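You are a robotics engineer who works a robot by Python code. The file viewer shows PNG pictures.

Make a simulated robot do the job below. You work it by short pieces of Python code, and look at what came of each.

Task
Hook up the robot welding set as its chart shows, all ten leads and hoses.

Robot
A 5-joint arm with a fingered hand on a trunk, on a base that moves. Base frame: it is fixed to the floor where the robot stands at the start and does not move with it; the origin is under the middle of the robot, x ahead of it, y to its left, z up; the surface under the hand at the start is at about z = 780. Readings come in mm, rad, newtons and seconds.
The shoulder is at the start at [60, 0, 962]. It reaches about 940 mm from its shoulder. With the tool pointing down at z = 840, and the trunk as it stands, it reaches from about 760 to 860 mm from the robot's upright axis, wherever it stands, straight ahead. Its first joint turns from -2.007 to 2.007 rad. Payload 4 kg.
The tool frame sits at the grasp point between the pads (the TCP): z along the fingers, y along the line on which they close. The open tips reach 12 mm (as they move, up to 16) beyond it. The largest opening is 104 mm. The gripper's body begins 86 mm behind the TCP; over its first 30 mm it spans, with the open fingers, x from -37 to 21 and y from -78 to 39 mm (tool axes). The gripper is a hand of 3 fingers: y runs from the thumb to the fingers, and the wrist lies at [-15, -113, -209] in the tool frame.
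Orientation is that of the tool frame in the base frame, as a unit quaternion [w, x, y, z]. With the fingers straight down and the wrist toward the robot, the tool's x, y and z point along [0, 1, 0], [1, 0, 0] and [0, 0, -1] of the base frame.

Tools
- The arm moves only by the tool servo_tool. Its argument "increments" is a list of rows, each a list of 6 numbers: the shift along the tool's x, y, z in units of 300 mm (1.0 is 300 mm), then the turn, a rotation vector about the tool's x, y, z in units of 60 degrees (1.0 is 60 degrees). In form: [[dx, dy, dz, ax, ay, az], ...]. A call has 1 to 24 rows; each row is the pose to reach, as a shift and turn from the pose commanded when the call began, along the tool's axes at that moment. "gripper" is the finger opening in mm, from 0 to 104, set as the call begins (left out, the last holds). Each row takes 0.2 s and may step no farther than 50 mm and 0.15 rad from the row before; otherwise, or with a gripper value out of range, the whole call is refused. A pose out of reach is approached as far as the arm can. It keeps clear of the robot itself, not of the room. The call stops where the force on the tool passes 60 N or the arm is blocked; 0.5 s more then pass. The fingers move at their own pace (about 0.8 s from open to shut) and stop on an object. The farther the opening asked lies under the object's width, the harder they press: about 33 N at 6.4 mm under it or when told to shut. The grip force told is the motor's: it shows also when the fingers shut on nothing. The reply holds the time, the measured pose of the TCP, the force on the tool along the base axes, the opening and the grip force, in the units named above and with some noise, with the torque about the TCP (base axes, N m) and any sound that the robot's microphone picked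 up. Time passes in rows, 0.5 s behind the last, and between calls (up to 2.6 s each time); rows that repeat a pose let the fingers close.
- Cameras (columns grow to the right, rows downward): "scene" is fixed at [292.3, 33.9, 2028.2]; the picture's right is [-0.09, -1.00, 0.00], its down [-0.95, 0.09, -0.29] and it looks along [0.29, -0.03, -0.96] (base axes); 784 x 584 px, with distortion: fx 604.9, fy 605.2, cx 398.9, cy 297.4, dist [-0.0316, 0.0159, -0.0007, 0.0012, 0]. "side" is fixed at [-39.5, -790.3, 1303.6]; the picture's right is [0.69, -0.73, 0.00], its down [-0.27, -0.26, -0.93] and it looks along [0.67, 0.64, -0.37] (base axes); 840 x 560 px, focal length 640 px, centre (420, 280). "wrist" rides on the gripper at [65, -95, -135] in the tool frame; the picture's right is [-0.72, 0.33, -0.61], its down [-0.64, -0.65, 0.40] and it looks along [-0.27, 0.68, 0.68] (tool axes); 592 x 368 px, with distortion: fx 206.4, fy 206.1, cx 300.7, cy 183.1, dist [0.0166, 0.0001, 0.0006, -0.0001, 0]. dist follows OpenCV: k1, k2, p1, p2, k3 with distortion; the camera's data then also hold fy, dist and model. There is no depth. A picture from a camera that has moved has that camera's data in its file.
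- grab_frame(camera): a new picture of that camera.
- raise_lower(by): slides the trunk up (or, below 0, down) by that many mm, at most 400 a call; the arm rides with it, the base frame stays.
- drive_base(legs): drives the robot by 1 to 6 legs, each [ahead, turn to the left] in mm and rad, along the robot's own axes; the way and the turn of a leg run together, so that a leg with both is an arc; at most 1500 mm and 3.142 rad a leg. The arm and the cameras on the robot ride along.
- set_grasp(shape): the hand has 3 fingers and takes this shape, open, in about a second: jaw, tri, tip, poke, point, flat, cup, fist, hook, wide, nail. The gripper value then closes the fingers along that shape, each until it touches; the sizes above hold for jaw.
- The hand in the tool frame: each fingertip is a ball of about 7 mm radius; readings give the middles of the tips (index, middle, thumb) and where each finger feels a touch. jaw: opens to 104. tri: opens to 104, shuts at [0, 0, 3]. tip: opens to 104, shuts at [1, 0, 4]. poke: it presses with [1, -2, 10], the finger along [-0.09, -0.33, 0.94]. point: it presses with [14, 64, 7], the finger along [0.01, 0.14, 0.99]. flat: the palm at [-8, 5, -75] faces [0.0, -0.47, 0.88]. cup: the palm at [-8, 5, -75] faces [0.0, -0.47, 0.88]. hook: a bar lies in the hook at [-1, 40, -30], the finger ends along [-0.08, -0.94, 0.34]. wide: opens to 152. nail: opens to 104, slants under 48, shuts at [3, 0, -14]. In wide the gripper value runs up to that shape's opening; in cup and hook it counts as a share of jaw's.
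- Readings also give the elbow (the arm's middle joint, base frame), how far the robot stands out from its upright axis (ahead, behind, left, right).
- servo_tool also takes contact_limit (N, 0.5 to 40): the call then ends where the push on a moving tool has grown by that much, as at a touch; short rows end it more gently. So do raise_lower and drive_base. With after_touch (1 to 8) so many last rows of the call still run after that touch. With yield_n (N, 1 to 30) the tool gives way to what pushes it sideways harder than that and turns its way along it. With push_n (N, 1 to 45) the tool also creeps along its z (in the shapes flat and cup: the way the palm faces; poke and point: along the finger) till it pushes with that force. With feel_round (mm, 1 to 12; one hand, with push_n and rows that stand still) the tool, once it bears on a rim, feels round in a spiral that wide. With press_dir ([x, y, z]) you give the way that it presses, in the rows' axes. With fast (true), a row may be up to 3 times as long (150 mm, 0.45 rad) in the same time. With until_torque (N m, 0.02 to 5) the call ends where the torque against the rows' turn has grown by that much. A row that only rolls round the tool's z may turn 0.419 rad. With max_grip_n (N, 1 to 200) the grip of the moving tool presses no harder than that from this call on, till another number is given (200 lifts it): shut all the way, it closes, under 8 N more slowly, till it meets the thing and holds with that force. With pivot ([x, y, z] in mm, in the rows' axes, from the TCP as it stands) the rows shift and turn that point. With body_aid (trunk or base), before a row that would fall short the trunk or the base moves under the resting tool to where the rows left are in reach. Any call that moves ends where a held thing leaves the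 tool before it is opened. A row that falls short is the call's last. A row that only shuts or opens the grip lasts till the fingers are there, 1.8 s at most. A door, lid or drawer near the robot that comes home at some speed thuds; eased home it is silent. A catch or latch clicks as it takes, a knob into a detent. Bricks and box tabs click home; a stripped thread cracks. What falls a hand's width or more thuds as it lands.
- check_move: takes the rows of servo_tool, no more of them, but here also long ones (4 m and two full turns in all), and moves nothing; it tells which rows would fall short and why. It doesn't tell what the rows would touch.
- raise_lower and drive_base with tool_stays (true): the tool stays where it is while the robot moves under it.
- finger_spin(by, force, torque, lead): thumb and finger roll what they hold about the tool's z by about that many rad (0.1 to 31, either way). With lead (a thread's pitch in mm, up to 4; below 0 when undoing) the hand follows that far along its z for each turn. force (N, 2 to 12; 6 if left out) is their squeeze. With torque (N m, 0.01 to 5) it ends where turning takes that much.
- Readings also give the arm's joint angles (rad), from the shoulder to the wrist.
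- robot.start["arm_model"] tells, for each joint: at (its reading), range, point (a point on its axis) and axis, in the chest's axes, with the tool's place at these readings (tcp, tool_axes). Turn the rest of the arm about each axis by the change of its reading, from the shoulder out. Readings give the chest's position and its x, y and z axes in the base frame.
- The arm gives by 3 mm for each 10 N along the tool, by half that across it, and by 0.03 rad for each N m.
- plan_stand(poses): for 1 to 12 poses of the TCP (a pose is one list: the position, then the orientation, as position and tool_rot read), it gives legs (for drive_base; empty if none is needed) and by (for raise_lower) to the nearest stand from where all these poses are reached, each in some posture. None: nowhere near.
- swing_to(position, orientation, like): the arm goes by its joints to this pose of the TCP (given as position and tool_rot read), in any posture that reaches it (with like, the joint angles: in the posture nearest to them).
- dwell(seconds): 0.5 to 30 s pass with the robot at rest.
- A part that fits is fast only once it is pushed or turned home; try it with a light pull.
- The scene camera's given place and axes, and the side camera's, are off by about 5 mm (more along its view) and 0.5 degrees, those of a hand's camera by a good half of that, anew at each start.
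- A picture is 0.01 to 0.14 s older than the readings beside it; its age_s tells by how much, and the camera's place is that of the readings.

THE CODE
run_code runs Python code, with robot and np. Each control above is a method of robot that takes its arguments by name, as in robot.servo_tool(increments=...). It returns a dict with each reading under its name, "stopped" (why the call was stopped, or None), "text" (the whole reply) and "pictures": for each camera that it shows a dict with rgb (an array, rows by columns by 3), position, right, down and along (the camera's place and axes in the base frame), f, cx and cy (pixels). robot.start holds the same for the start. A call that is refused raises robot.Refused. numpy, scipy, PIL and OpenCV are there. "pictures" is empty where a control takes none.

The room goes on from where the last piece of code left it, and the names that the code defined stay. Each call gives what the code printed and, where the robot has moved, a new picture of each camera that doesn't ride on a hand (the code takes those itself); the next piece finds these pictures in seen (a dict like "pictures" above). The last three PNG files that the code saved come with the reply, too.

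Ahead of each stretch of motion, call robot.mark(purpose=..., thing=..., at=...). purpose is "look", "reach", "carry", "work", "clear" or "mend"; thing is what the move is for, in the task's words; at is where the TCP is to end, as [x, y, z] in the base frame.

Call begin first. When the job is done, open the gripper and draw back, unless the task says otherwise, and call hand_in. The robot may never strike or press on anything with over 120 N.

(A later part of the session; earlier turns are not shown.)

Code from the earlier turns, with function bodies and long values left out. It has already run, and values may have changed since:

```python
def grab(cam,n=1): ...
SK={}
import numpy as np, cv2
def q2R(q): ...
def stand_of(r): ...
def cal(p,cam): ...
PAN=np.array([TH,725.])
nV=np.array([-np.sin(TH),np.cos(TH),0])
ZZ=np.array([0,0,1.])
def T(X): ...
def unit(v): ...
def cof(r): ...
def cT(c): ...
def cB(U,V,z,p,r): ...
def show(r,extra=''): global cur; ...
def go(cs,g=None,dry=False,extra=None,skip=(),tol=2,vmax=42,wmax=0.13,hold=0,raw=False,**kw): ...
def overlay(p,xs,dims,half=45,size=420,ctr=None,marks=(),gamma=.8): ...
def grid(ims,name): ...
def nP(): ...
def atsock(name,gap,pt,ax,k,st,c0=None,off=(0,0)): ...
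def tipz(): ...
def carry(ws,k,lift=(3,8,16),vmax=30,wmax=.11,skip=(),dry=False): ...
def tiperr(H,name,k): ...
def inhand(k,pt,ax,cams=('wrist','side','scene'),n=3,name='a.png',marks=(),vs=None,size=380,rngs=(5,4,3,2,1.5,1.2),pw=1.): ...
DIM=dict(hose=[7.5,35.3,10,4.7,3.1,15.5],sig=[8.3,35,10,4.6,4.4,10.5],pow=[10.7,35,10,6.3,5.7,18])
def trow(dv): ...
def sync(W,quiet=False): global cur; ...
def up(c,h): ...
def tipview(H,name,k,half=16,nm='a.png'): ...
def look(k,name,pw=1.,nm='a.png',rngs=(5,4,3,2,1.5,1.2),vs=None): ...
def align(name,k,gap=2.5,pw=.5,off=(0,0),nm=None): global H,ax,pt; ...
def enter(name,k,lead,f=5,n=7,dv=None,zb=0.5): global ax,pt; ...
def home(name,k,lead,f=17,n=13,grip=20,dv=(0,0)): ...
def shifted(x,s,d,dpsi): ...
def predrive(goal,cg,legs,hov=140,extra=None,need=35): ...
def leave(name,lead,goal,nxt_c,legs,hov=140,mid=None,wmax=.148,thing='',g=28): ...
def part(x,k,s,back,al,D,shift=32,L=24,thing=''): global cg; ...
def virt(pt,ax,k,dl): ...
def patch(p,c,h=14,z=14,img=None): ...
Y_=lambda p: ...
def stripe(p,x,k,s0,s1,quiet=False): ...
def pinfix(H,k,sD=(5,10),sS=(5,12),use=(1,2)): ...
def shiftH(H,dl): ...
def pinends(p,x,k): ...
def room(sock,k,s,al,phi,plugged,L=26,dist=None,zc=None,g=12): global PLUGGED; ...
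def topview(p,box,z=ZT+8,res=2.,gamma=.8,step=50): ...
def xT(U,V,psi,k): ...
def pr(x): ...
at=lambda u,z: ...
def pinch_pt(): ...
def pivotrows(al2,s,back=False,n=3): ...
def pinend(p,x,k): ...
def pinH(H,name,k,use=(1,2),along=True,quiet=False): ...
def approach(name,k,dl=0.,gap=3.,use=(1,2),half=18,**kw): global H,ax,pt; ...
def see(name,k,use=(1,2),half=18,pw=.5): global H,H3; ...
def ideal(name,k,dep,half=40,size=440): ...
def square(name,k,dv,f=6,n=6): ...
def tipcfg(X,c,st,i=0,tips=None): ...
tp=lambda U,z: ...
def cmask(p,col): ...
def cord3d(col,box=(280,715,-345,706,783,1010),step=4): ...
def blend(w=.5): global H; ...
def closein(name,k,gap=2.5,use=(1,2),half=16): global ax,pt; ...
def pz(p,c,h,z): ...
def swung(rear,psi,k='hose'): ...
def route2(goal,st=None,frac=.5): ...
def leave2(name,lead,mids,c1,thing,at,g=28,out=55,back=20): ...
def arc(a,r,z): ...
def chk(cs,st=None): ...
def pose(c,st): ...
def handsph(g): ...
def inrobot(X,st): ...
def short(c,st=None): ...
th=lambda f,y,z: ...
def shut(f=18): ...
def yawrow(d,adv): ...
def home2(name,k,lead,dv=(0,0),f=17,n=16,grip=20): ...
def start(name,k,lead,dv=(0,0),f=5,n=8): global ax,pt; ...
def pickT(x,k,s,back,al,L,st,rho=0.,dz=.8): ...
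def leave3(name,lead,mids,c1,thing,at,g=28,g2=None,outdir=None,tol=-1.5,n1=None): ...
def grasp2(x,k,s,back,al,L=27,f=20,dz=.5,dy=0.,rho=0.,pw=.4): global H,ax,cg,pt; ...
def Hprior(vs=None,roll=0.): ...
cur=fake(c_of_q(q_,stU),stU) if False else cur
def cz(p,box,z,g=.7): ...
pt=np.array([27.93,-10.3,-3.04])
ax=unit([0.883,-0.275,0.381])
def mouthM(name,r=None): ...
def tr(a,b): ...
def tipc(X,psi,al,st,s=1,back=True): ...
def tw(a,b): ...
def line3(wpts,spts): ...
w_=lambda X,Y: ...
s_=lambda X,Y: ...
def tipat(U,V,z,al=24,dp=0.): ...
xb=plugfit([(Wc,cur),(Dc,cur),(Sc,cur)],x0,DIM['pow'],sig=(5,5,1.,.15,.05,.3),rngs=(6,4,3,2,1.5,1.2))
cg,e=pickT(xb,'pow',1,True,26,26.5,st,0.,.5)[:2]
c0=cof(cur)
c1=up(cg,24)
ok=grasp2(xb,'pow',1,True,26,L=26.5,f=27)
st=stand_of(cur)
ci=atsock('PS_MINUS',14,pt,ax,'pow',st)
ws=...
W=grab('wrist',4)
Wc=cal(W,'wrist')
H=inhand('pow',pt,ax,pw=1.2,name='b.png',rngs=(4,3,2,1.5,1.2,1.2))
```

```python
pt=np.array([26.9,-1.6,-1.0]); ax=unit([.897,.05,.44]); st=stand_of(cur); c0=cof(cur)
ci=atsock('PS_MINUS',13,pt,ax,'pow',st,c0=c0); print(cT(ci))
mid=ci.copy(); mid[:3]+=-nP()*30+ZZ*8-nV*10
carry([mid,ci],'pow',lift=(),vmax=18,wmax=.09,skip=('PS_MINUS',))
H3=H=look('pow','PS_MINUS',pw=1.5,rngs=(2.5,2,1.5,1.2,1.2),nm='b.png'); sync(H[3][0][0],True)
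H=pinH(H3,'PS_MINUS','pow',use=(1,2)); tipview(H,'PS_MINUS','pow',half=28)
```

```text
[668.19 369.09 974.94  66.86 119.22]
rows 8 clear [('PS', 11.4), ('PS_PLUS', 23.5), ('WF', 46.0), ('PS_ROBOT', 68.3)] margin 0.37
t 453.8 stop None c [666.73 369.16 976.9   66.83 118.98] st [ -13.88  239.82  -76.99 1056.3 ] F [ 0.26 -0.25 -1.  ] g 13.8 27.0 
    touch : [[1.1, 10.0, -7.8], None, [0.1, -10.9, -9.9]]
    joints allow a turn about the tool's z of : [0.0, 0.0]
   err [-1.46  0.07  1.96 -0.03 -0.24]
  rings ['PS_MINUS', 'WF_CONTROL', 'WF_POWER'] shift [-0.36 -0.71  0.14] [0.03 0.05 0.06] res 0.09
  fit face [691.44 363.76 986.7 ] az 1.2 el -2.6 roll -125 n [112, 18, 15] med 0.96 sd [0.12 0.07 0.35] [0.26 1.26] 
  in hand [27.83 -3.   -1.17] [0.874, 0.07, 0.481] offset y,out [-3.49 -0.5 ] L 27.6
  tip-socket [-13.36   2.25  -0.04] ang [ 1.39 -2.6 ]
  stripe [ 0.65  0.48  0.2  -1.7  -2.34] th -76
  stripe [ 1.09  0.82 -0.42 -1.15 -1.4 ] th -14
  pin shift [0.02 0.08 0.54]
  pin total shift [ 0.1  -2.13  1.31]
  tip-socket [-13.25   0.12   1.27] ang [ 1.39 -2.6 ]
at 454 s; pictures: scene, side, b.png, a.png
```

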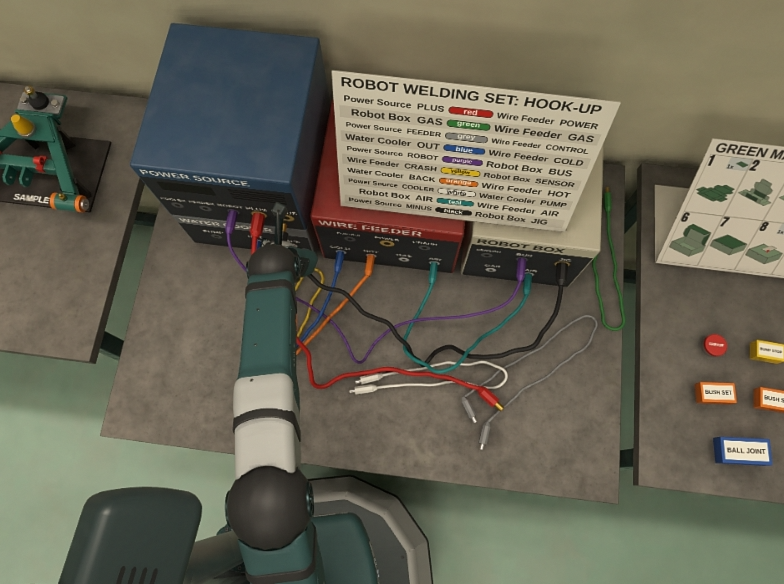

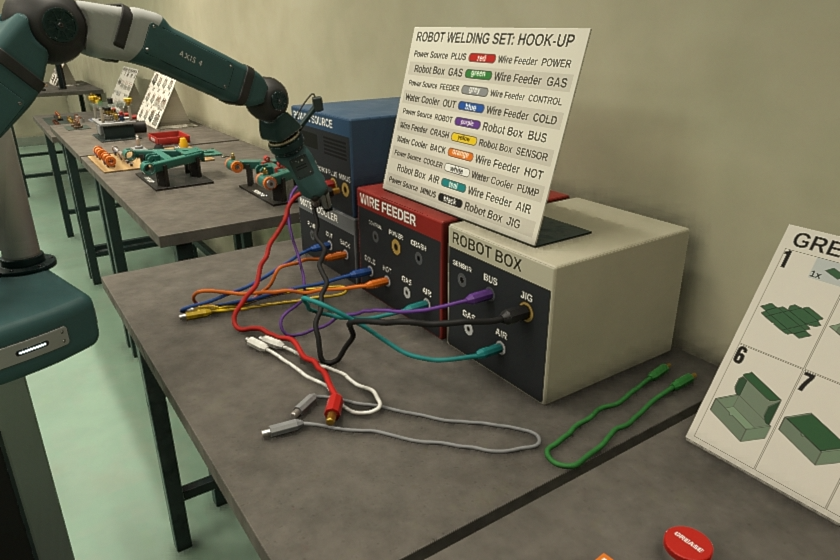

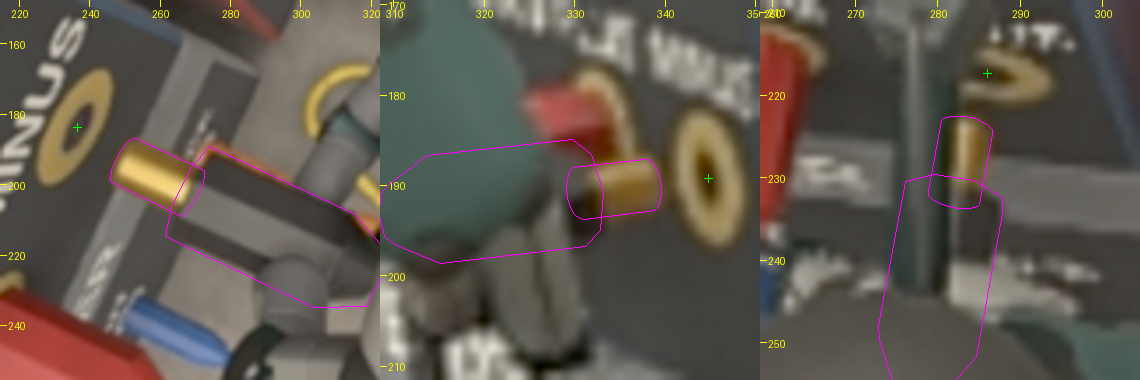

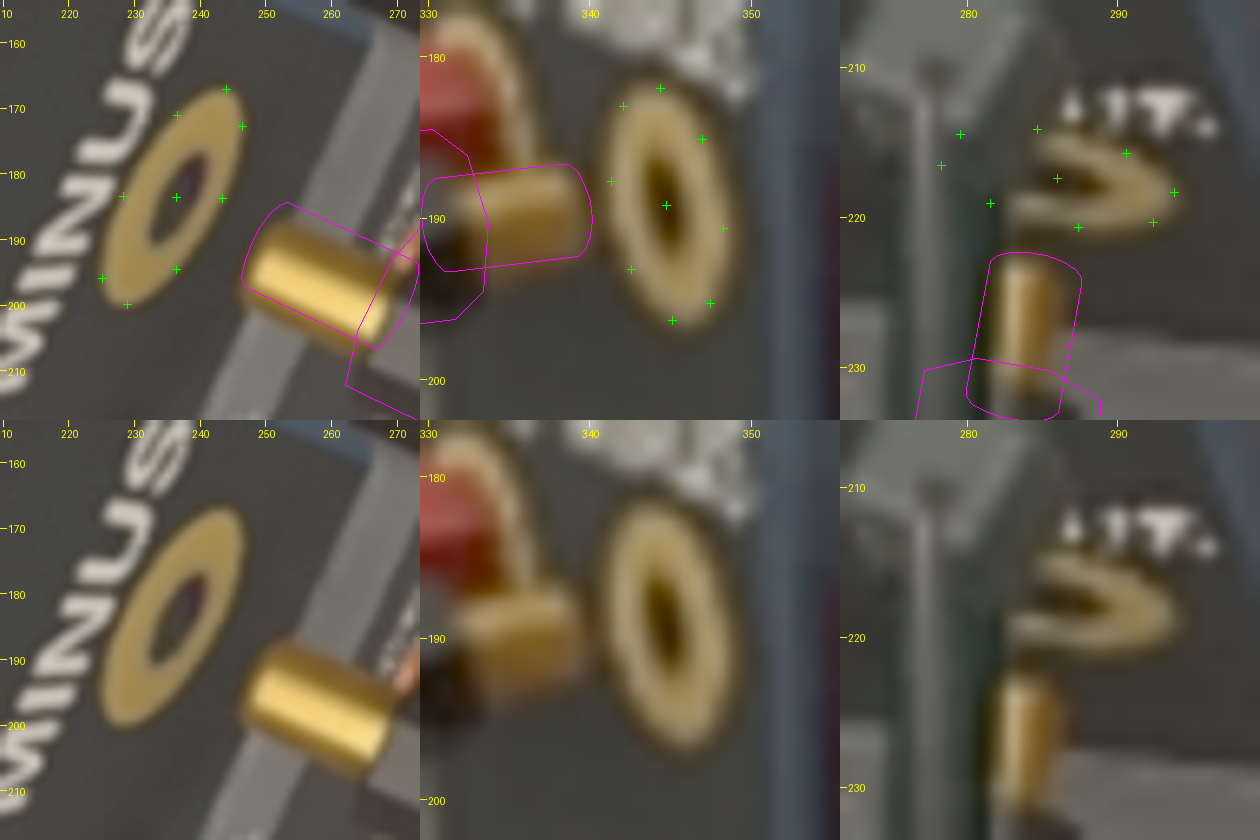

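```python
Wc=cal(*H3[3][0]); rayw=unit(H3[2][:3]-np.array(Wc['position'])); print(T(rayw))
H=shiftH(H3,rayw*.7); H=(H[0],unit(H[1]*.6+ax*.4),)+tuple(H[2:])
pt,ax=H[0],H[1]; st=stand_of(cur); cp=atsock('PS_MINUS',3,pt,ax,'pow',st,c0=cof(cur))
go([cp],vmax=8,wmax=.075,tol=-3)
H3=H=look('pow','PS_MINUS',pw=2.,rngs=(2,1.5,1.2,1.2),nm=None); sync(H[3][0][0],True); tipview(H,'PS_MINUS','pow',half=22)
```

```text
[ 0.19  0.18 -0.96]
rows 4 clear [('PS_PLUS', 22.4), ('PS', 40.9), ('WF', 44.2), ('PS_ROBOT', 67.4)] margin 0.37
t 454.9 stop None c [677.49 368.09 975.7   65.27 119.58] st [ -14.07  239.78  -76.99 1056.3 ] F [ 0.04 -0.2  -0.7 ] g 13.8 26.9 
    touch : [[1.2, 9.9, -8.6], None, [0.1, -11.2, -10.5]]
    joints allow a turn about the tool's z of : [0.0, 0.0]
   err [-0.3  -0.63  2.12  0.16 -0.17]
  rings ['WF_CONTROL', 'WF_POWER'] shift [ 0.11  0.59 -0.24] [-0.05 -0.03 -0.  ] res 0.04
  fit face [701.16 362.28 987.04] az -1.6 el 7.1 roll -117 n [95, 10, 14] med 0.83 sd [0.13 0.1  0.31] [0.3  0.71] 
  in hand [27.5  -1.94  0.16] [0.929, -0.01, 0.369] offset y,out [0.02 4.17] L 27.9
  tip-socket [-3.75 -0.08  3.38] ang [-1.42  7.07]
at 455 s; pictures: scene, side, a.png
```

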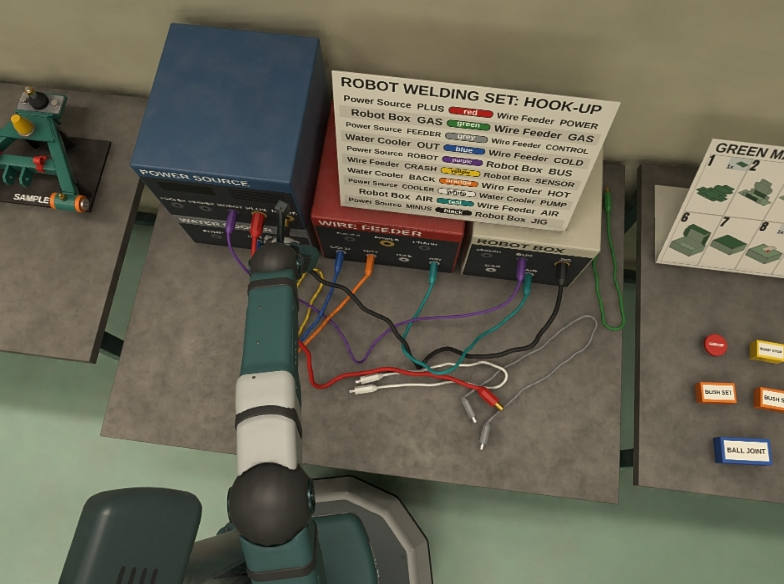

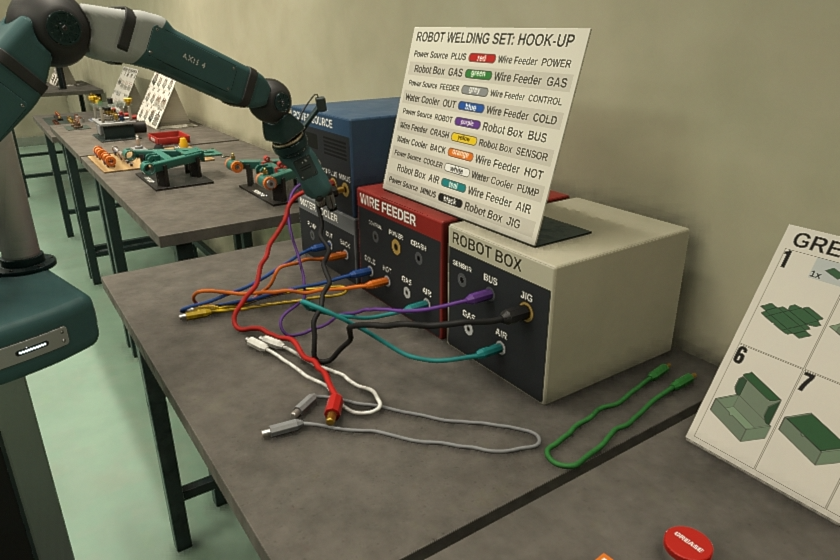

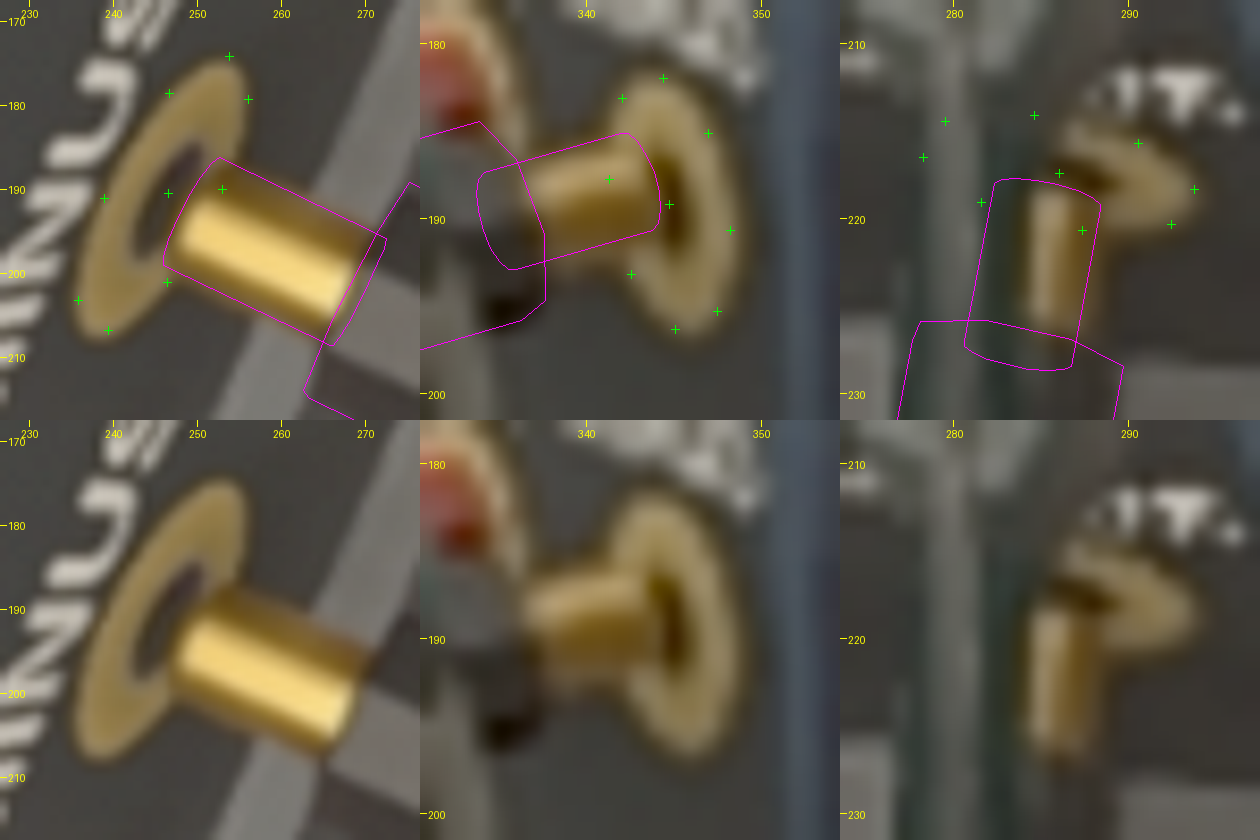

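```python
Hp=Hprior(H[3],roll=H[2][5]); tiperr(Hp,'PS_MINUS','pow')
vs=[cal(p,c) for p,c in H[3]]
xi=np.r_[SK['PS_MINUS']-nP()*(3.3+18.3),PAN[0],0,H[2][5]]
grid([[overlay(p,[xx],[DIM['pow']],half=20,size=460,ctr=SK['PS_MINUS']-nP()*9,gamma=.65) for p in vs] for xx in (xi,Hp[2])],'a.png')
print(stripe(vs[1],xi,'pow',5,13))
```

```text
tip-socket [-3.85  0.3   2.09] ang [ 0.08 -0.13]
  stripe [-1.46 -0.9  -1.21 -1.43 -1.49] th -74
(array([-0.06, -0.26, -0.96]), np.float64(-1.2967525413771654))
at 455 s; pictures: a.png
```

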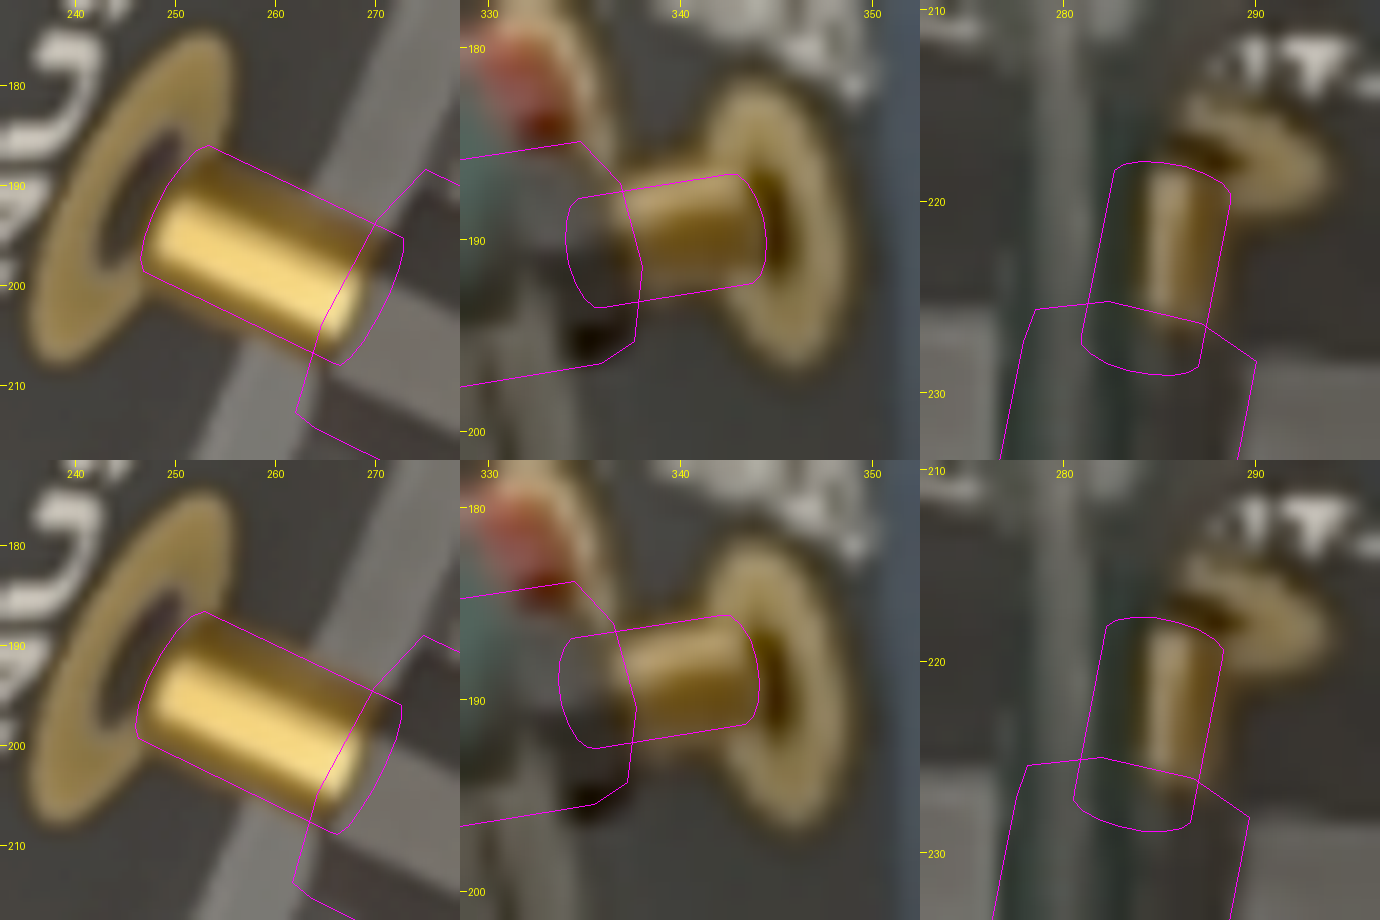

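```python
H=shiftH(Hp,-ZZ*1.05+nP()*.4)
e=start('PS_MINUS','pow','black',dv=(-.2,-1.0)); ideal('PS_MINUS','pow',e[0]); print(mouthM('PS_MINUS'))
```

```text
t 455.4 stop None c [676.76 367.22 974.7   65.31 119.64] st [ -14.07  239.78  -76.99 1056.3 ] F [ 0.54 -1.11 -0.8 ] g 13.8 27.4 
    touch : [[2.0, 9.6, -7.2], None, [0.0, -11.0, -9.6]]
    joints allow a turn about the tool's z of : [0.0, 0.0]
t 457.2 stop None c [685.98 367.15 973.8   65.37 119.58] st [ -14.17  239.76  -76.99 1056.3 ] F [-1.43 -1.43 -1.9 ] g 13.8 26.6 
    touch : [[0.4, 10.1, -8.1], None, [-0.8, -11.8, -10.2]]
    joints allow a turn about the tool's z of : [0.0, 0.0]
from [-3.45  0.3   1.04] to [ 4.23  0.55 -1.06] F -1.4
(array([-1.43, -1.43, -1.9 ]), array([-0.04, -0.01,  0.07]))
at 457 s; pictures: scene, side, a.png
```

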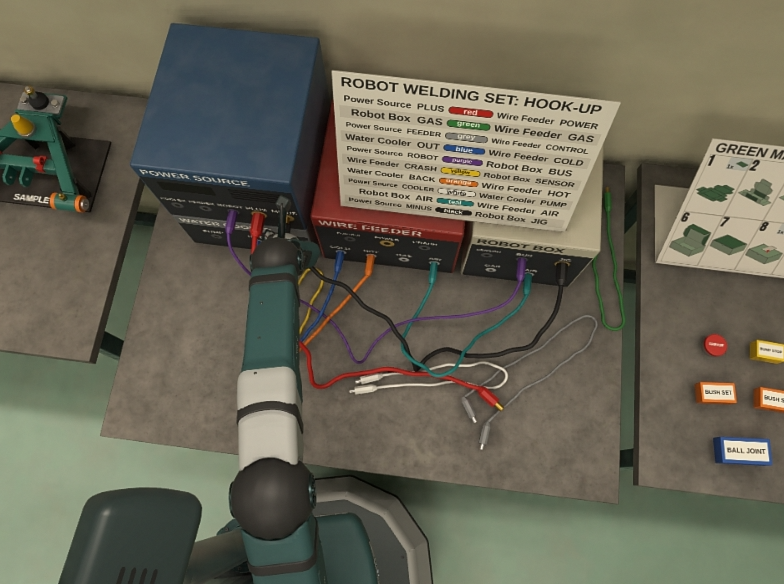

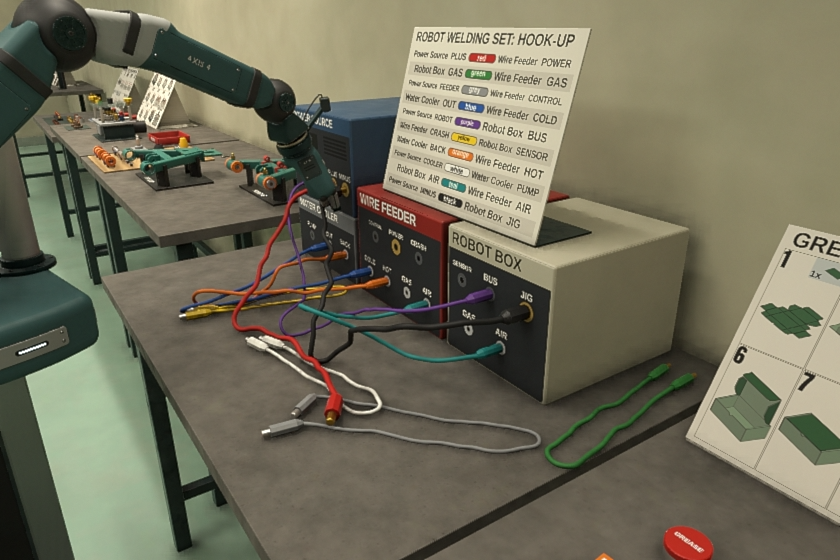

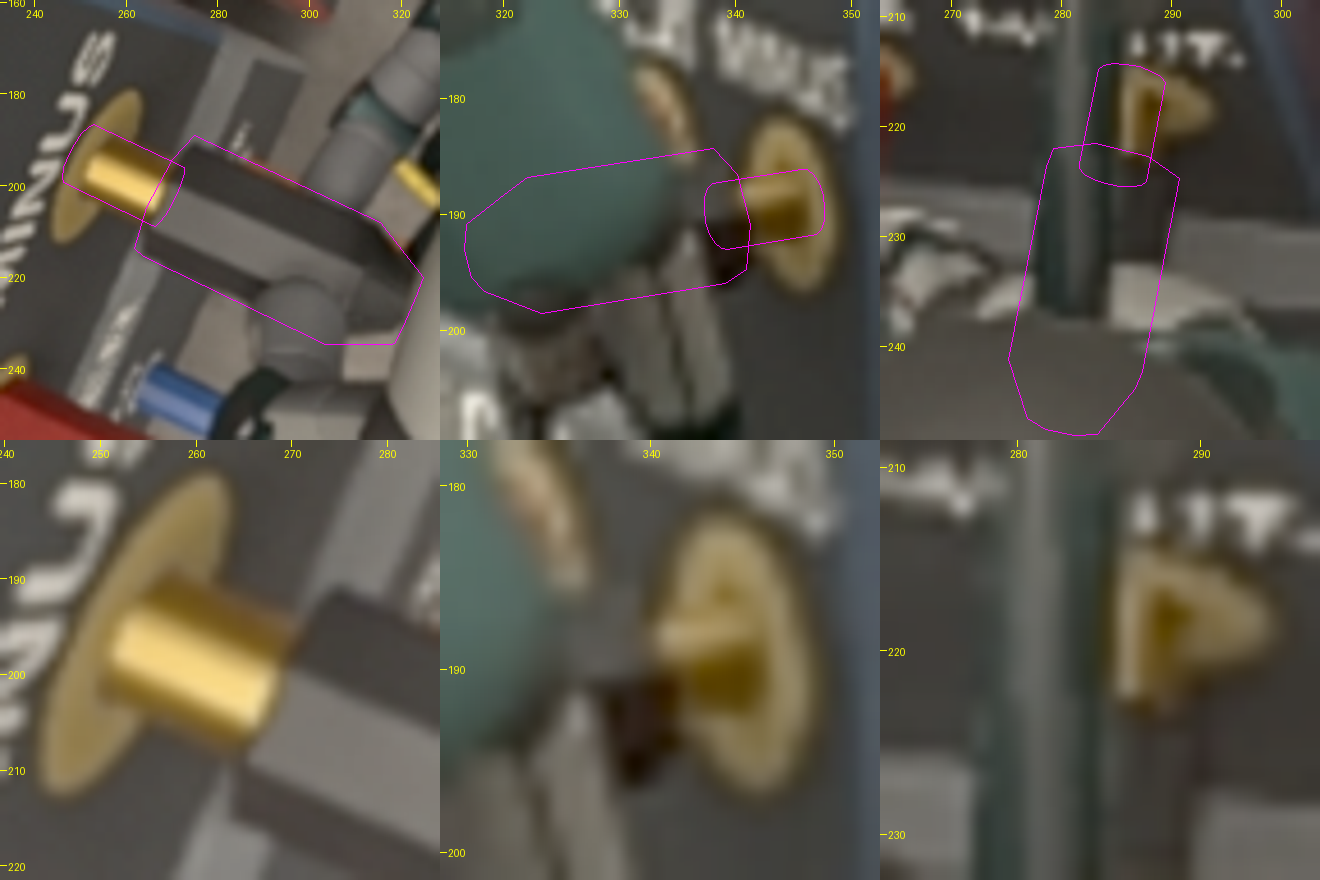

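```python
ok=home2('PS_MINUS','pow','black',dv=(-.3,.5),f=30,n=15,grip=36); print(ok,mouthM('PS_MINUS')); ideal('PS_MINUS','pow',18.3)
```

```text
t 460.7 stop None c [703.36 365.25 978.6   65.63 119.83] st [ -15.51  238.85  -76.88 1056.3 ] F [-19.11   0.4    4.  ] g 13.0 33.3 
    mean force : [-23.72, 5.42, 2.37]
    touch : [[-0.9, 9.3, -6.7], None, [-5.1, -10.9, -8.9]]
    joints allow a turn about the tool's z of : [0.0, 0.0]
depth [22.99 -3.93  3.61] [[1.6, 14.6, -12.1], [-9.1, -1.5, -57.8], [-2.1, -16.8, -14.0]]
False (array([-19.11,   0.4 ,   4.  ]), array([ 0.01,  0.23, -0.12]))
at 461 s; pictures: scene, side, a.png
```

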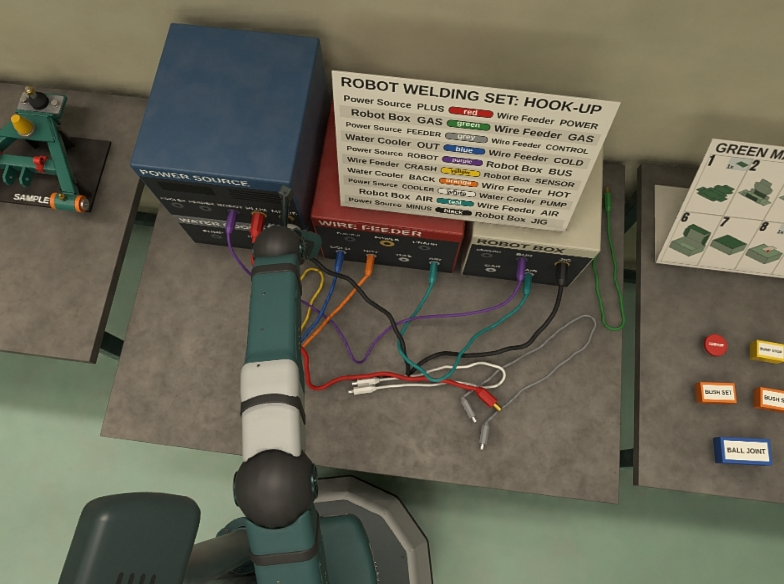

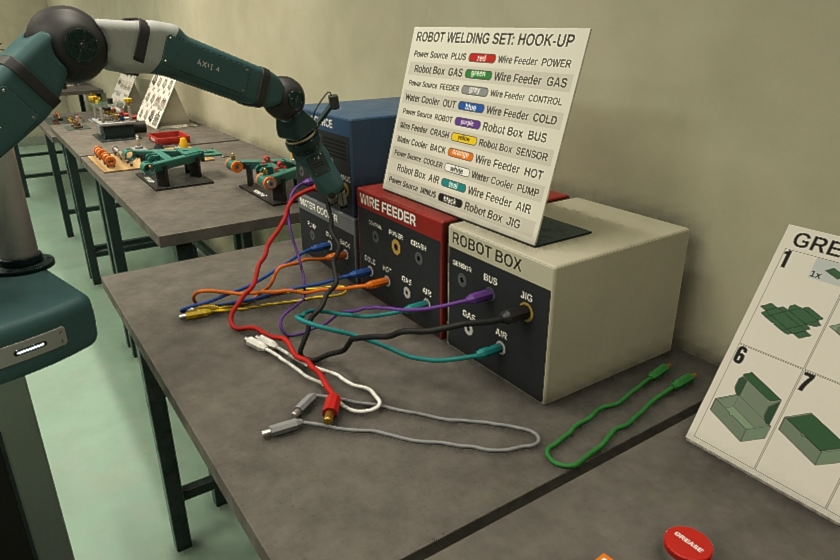

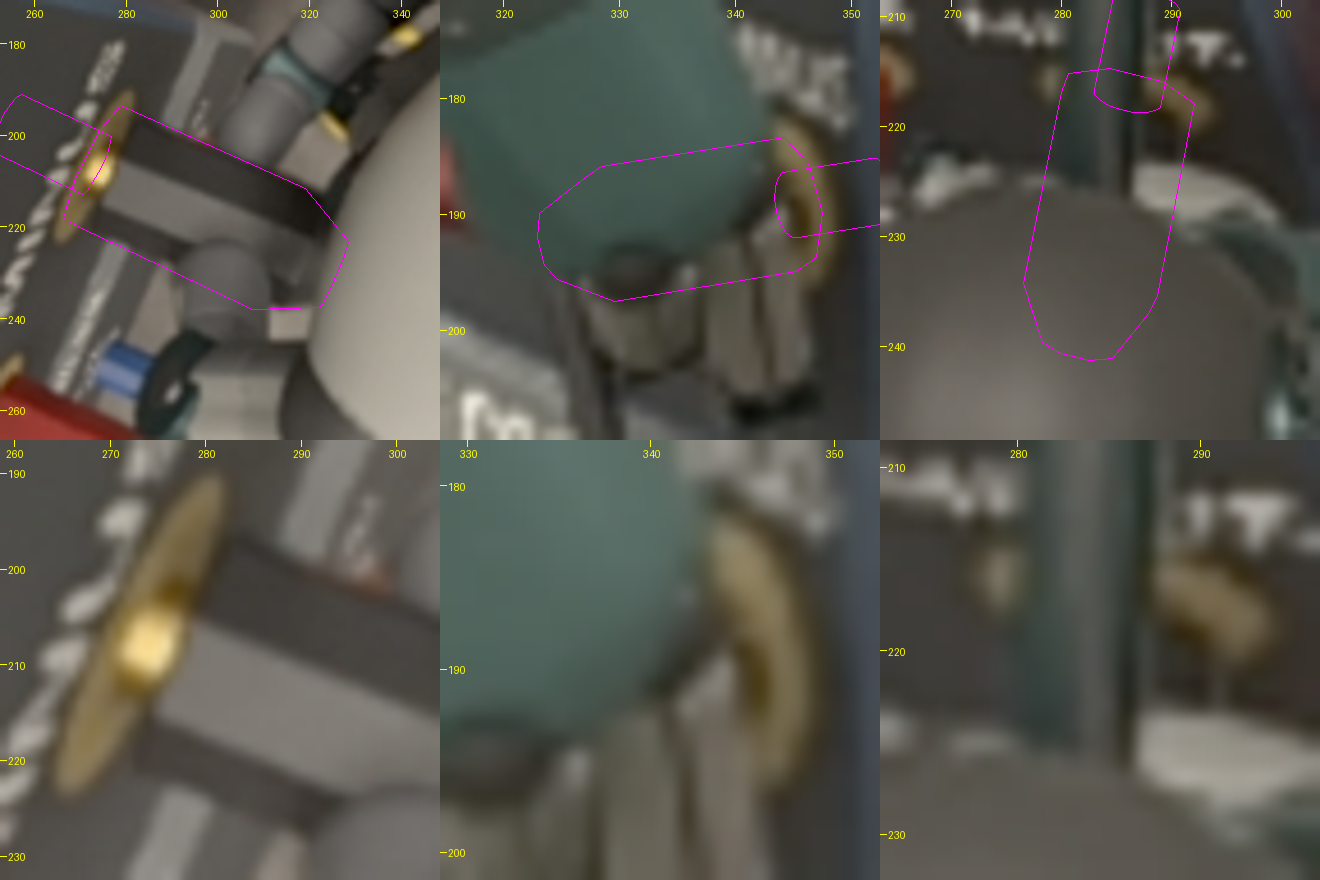

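```python
robot.mark(purpose='mend',thing='black plug in Power Source MINUS: grip its shoulder to push it home',at=(np.array(cur['position'])-nP()*20).tolist())
show(robot.servo_tool(increments=[trow(-nP()*4.5),trow(-nP()*6)])); sync(grab('wrist',2),True)
st=stand_of(cur); R=q2R(cur['tool_rot']); a_=R.T@nP(); face=SK['PS_MINUS']-nP()*4.6; f_=R.T@(face-np.array(cur['position']))
pin_=np.array([2.5,-1.5,-15.3]); Lnow=(f_-pin_)@a_; print(a_,'L',Lnow,'off',(f_-a_*Lnow-pin_))
pt=pin_+a_*38; ax=a_; c1=atsock('PS_MINUS',-13.7,pt,ax,'pow',st,c0=cof(cur)); print(cT(c1),cT(cof(cur)))
```

```text
t 461.3 stop None c [703.4  365.57 978.6   65.16 119.63] st [ -14.97  239.18  -76.99 1057.5 ] F [-4.39  1.41  4.2 ] g 12.8 32.8 
    touch : [[-0.9, 10.3, -7.9], None, [-2.7, -11.0, -8.5]]
    joints allow a turn about the tool's z of : [0.0, 0.0]
[0.88 0.05 0.47] L 19.255018719676812 off [-2.33 -2.53  4.62]
[685.61 371.65 974.83  65.02 120.62] [704.33 366.05 976.59  65.1  119.73]
at 461 s; pictures: scene, side
```

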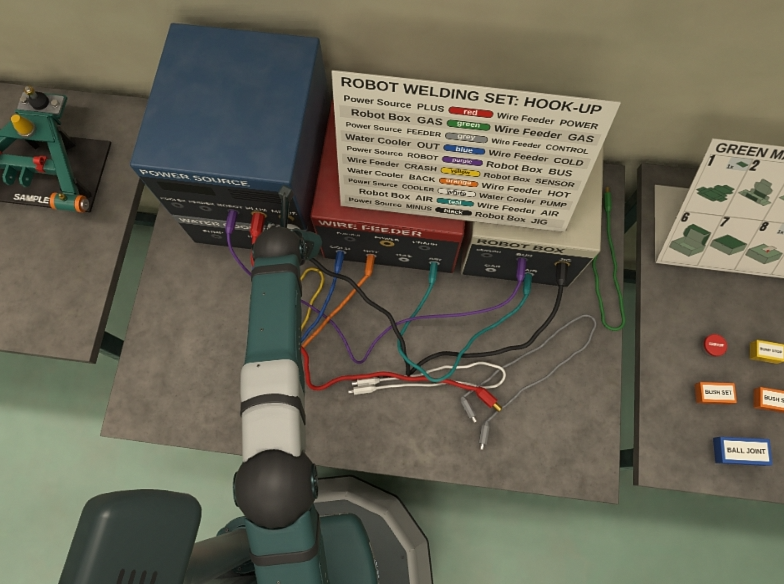

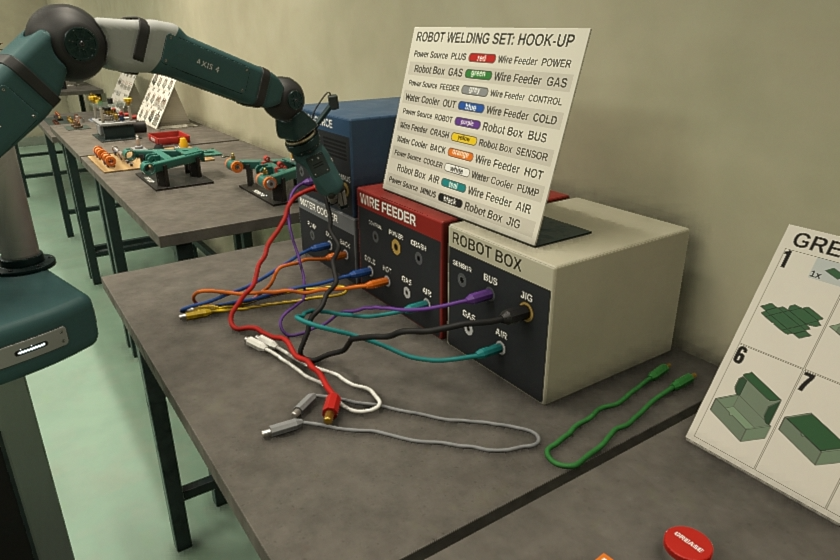

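```python
outv=unit(np.array([-a_[2],0,a_[0]])); d=R@(outv*4.6+np.array([0,-1.3,0]))-nP()*18.3
show(robot.servo_tool(increments=[trow(d*t) for t in (0.,.25,.65,.93,1.)],gripper=25)); print(cur['fingertips'])
show(robot.servo_tool(increments=[[0]*6],gripper=0,max_grip_n=33)); print(cur['fingertips'],mouthM('PS_MINUS'))
ideal('PS_MINUS','pow',13.7)
```

```text
t 464.7 stop None c [686.5  370.94 973.1   65.38 120.22] st [ -13.7   238.53  -76.99 1056.7 ] F [ 4.08 -2.81  1.3 ] g 24.9 0.1 
    joints allow a turn about the tool's z of : [0.0, 0.0]
[[2.2, 20.1, -14.0], [-9.0, -3.9, -47.0], [1.8, -20.4, -15.0]]
t 465.6 stop None c [686.19 370.47 974.5   65.37 120.04] st [ -13.8   238.51  -76.99 1056.7 ] F [ 3.49 -3.86  2.7 ] g 15.9 33.3 
    mean force : [3.29, -4.03, 2.24]
    touch : [[1.9, 9.3, -8.5], None, [3.2, -11.4, -8.1]]
    joints allow a turn about the tool's z of : [0.0, 0.0]
[[2.8, 13.7, -14.3], [-8.7, -2.5, -49.1], [2.2, -17.0, -15.6]] (array([ 3.49, -3.86,  2.7 ]), array([0.  , 0.04, 0.32]))
at 466 s; pictures: scene, side, a.png
```

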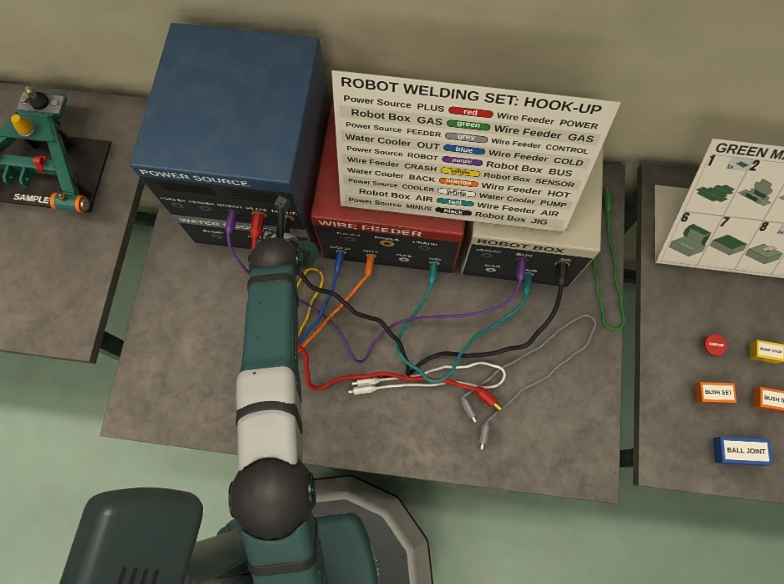

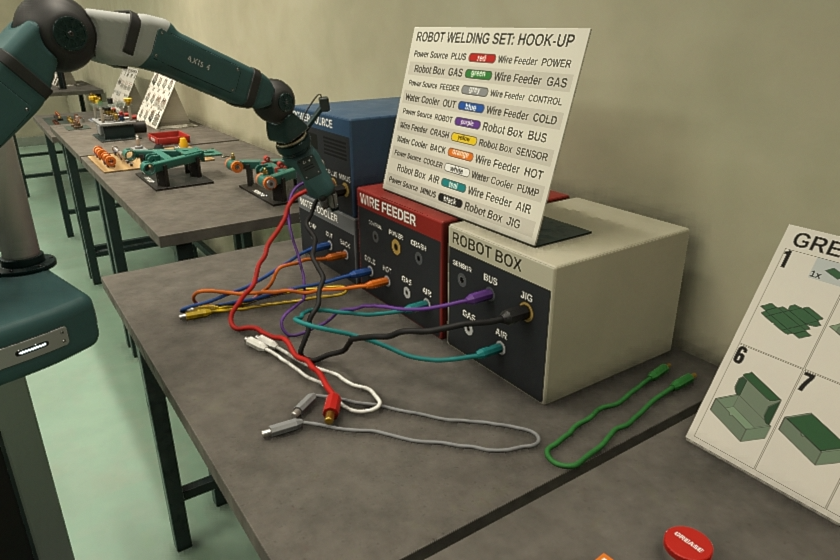

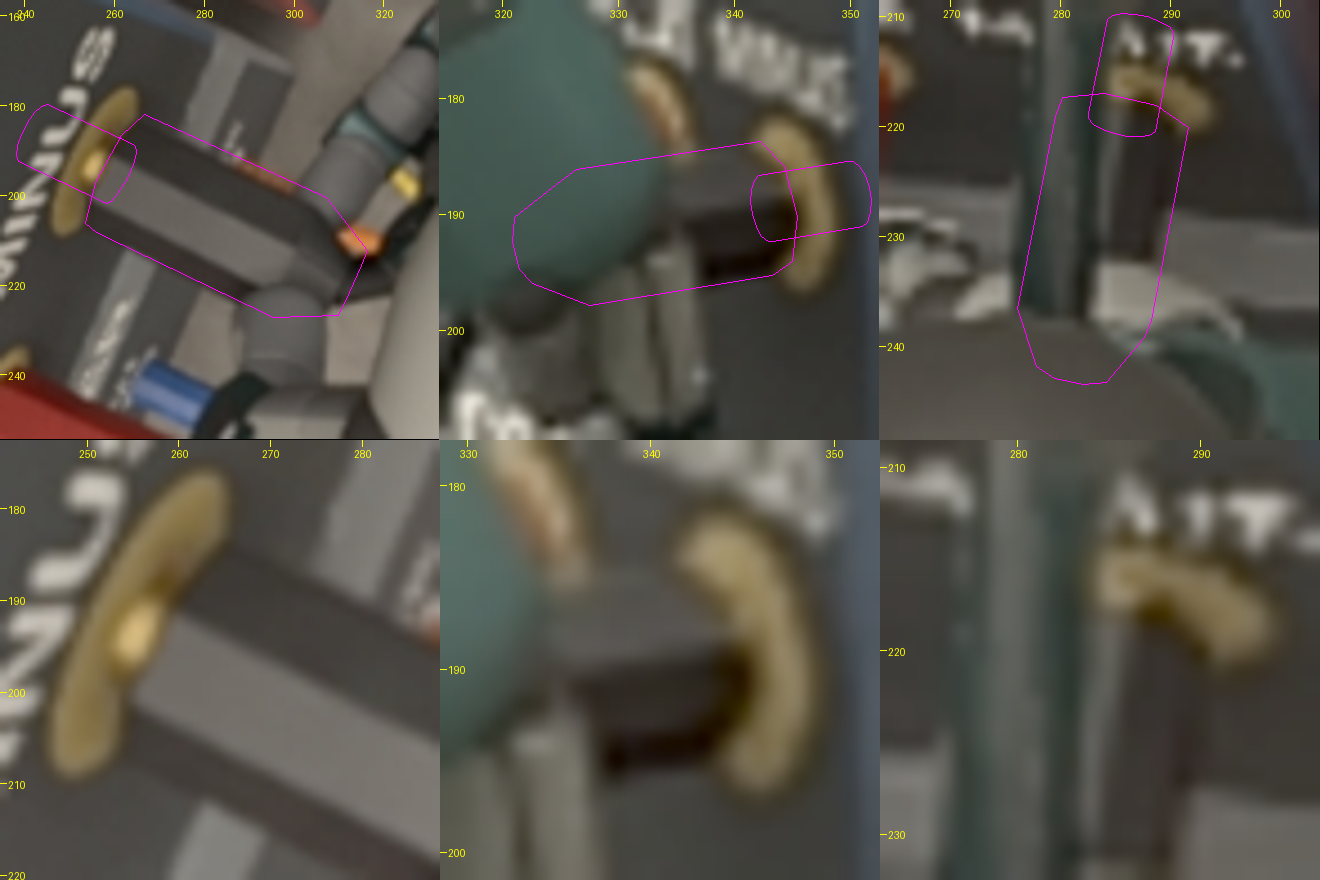

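```python
R=q2R(cur['tool_rot']); d=R@(outv*.5+np.array([0,.3,0]))-nP()*6
show(robot.servo_tool(increments=[trow(d*t) for t in (.1,.8,1.)],gripper=23)); F0=mouthM('PS_MINUS'); print(F0)
show(robot.servo_tool(increments=[[0]*6],gripper=0,max_grip_n=33)); print(cur['fingertips'],mouthM('PS_MINUS'))
sync(grab('wrist',2),True); R=q2R(cur['tool_rot']); ax=R.T@nP(); pt=R.T@(SK['PS_MINUS']-nP()*4.6-np.array(cur['position']))
ideal('PS_MINUS','pow',13.7)
```

```text
t 468.9 stop None c [678.92 370.96 972.9   65.25 120.38] st [ -13.84  238.7   -76.88 1056.7 ] F [ 2.56 -1.91  1.5 ] g 24.7 0.2 
    joints allow a turn about the tool's z of : [0.0, 0.0]
(array([ 2.56, -1.91,  1.5 ]), array([-0.07,  0.05,  0.17]))
t 470.8 stop None c [674.66 371.27 971.6   65.3  120.13] st [ -14.61  239.87  -76.88 1057.6 ] F [-9.37 -0.17  0.1 ] g 7.4 33.1 
    mean force : [-2.71, -0.97, 0.77]
    touch : [[7.3, 4.0, -10.2], None, [7.0, -7.3, -9.3]]
    joints allow a turn about the tool's z of : [0.0, 0.0]
[[4.1, 9.3, -14.3], [-9.3, -3.8, -55.2], [2.3, -11.0, -15.6]] (array([-9.37, -0.17,  0.1 ]), array([-0.05,  0.05,  0.18]))
at 472 s; pictures: scene, side, a.png
```

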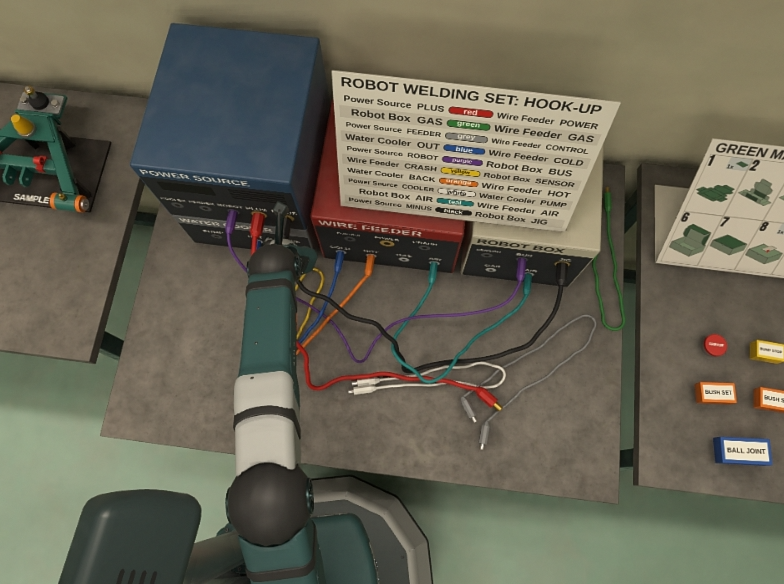

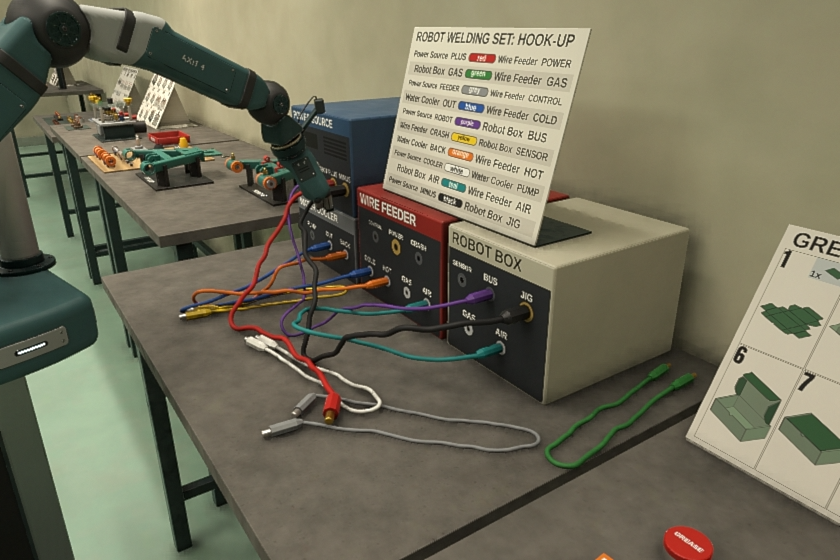

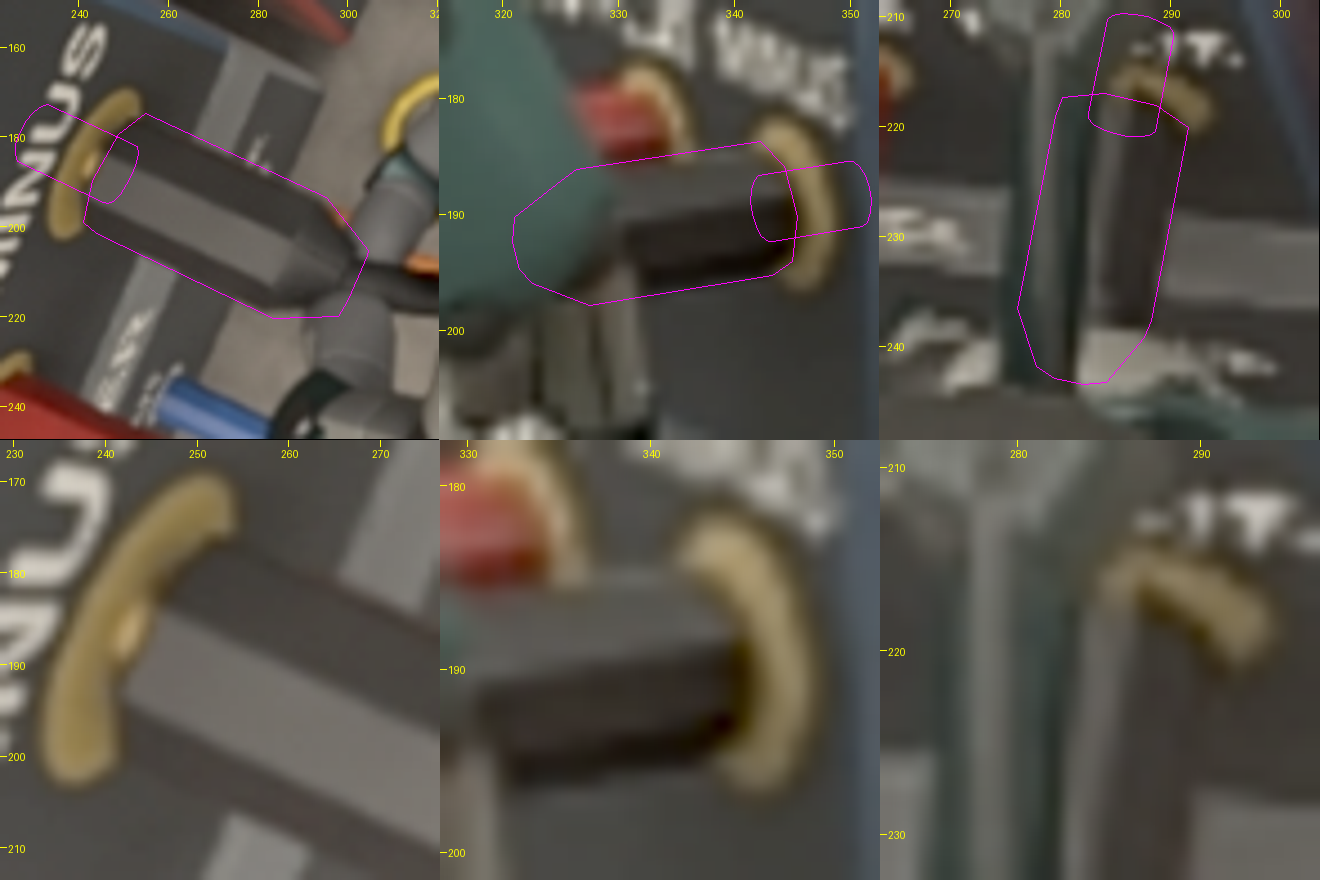

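```python
ok=home2('PS_MINUS','pow','black',dv=(0,.5),f=28,n=9,grip=36); print(ok,mouthM('PS_MINUS')); ideal('PS_MINUS','pow',18.3)
```

```text
t 473.7 stop None c [679.87 370.34 971.7   65.46 120.44] st [ -16.16  239.02  -76.88 1057.2 ] F [-28.95   4.33   1.1 ] g 5.1 33.0 
    mean force : [-25.72, 9.35, -0.12]
    touch : [[6.7, 3.7, -9.3], None, [7.0, -7.4, -9.1]]
    joints allow a turn about the tool's z of : [0.0, 0.0]
    heard : snap
depth [17.74 -3.43  0.09] [[3.8, 9.3, -13.8], [-8.3, -2.0, -59.3], [1.5, -11.6, -14.3]]
True (array([-28.95,   4.33,   1.1 ]), array([ 0.02,  0.21, -0.01]))
at 474 s; pictures: scene, side, a.png
```

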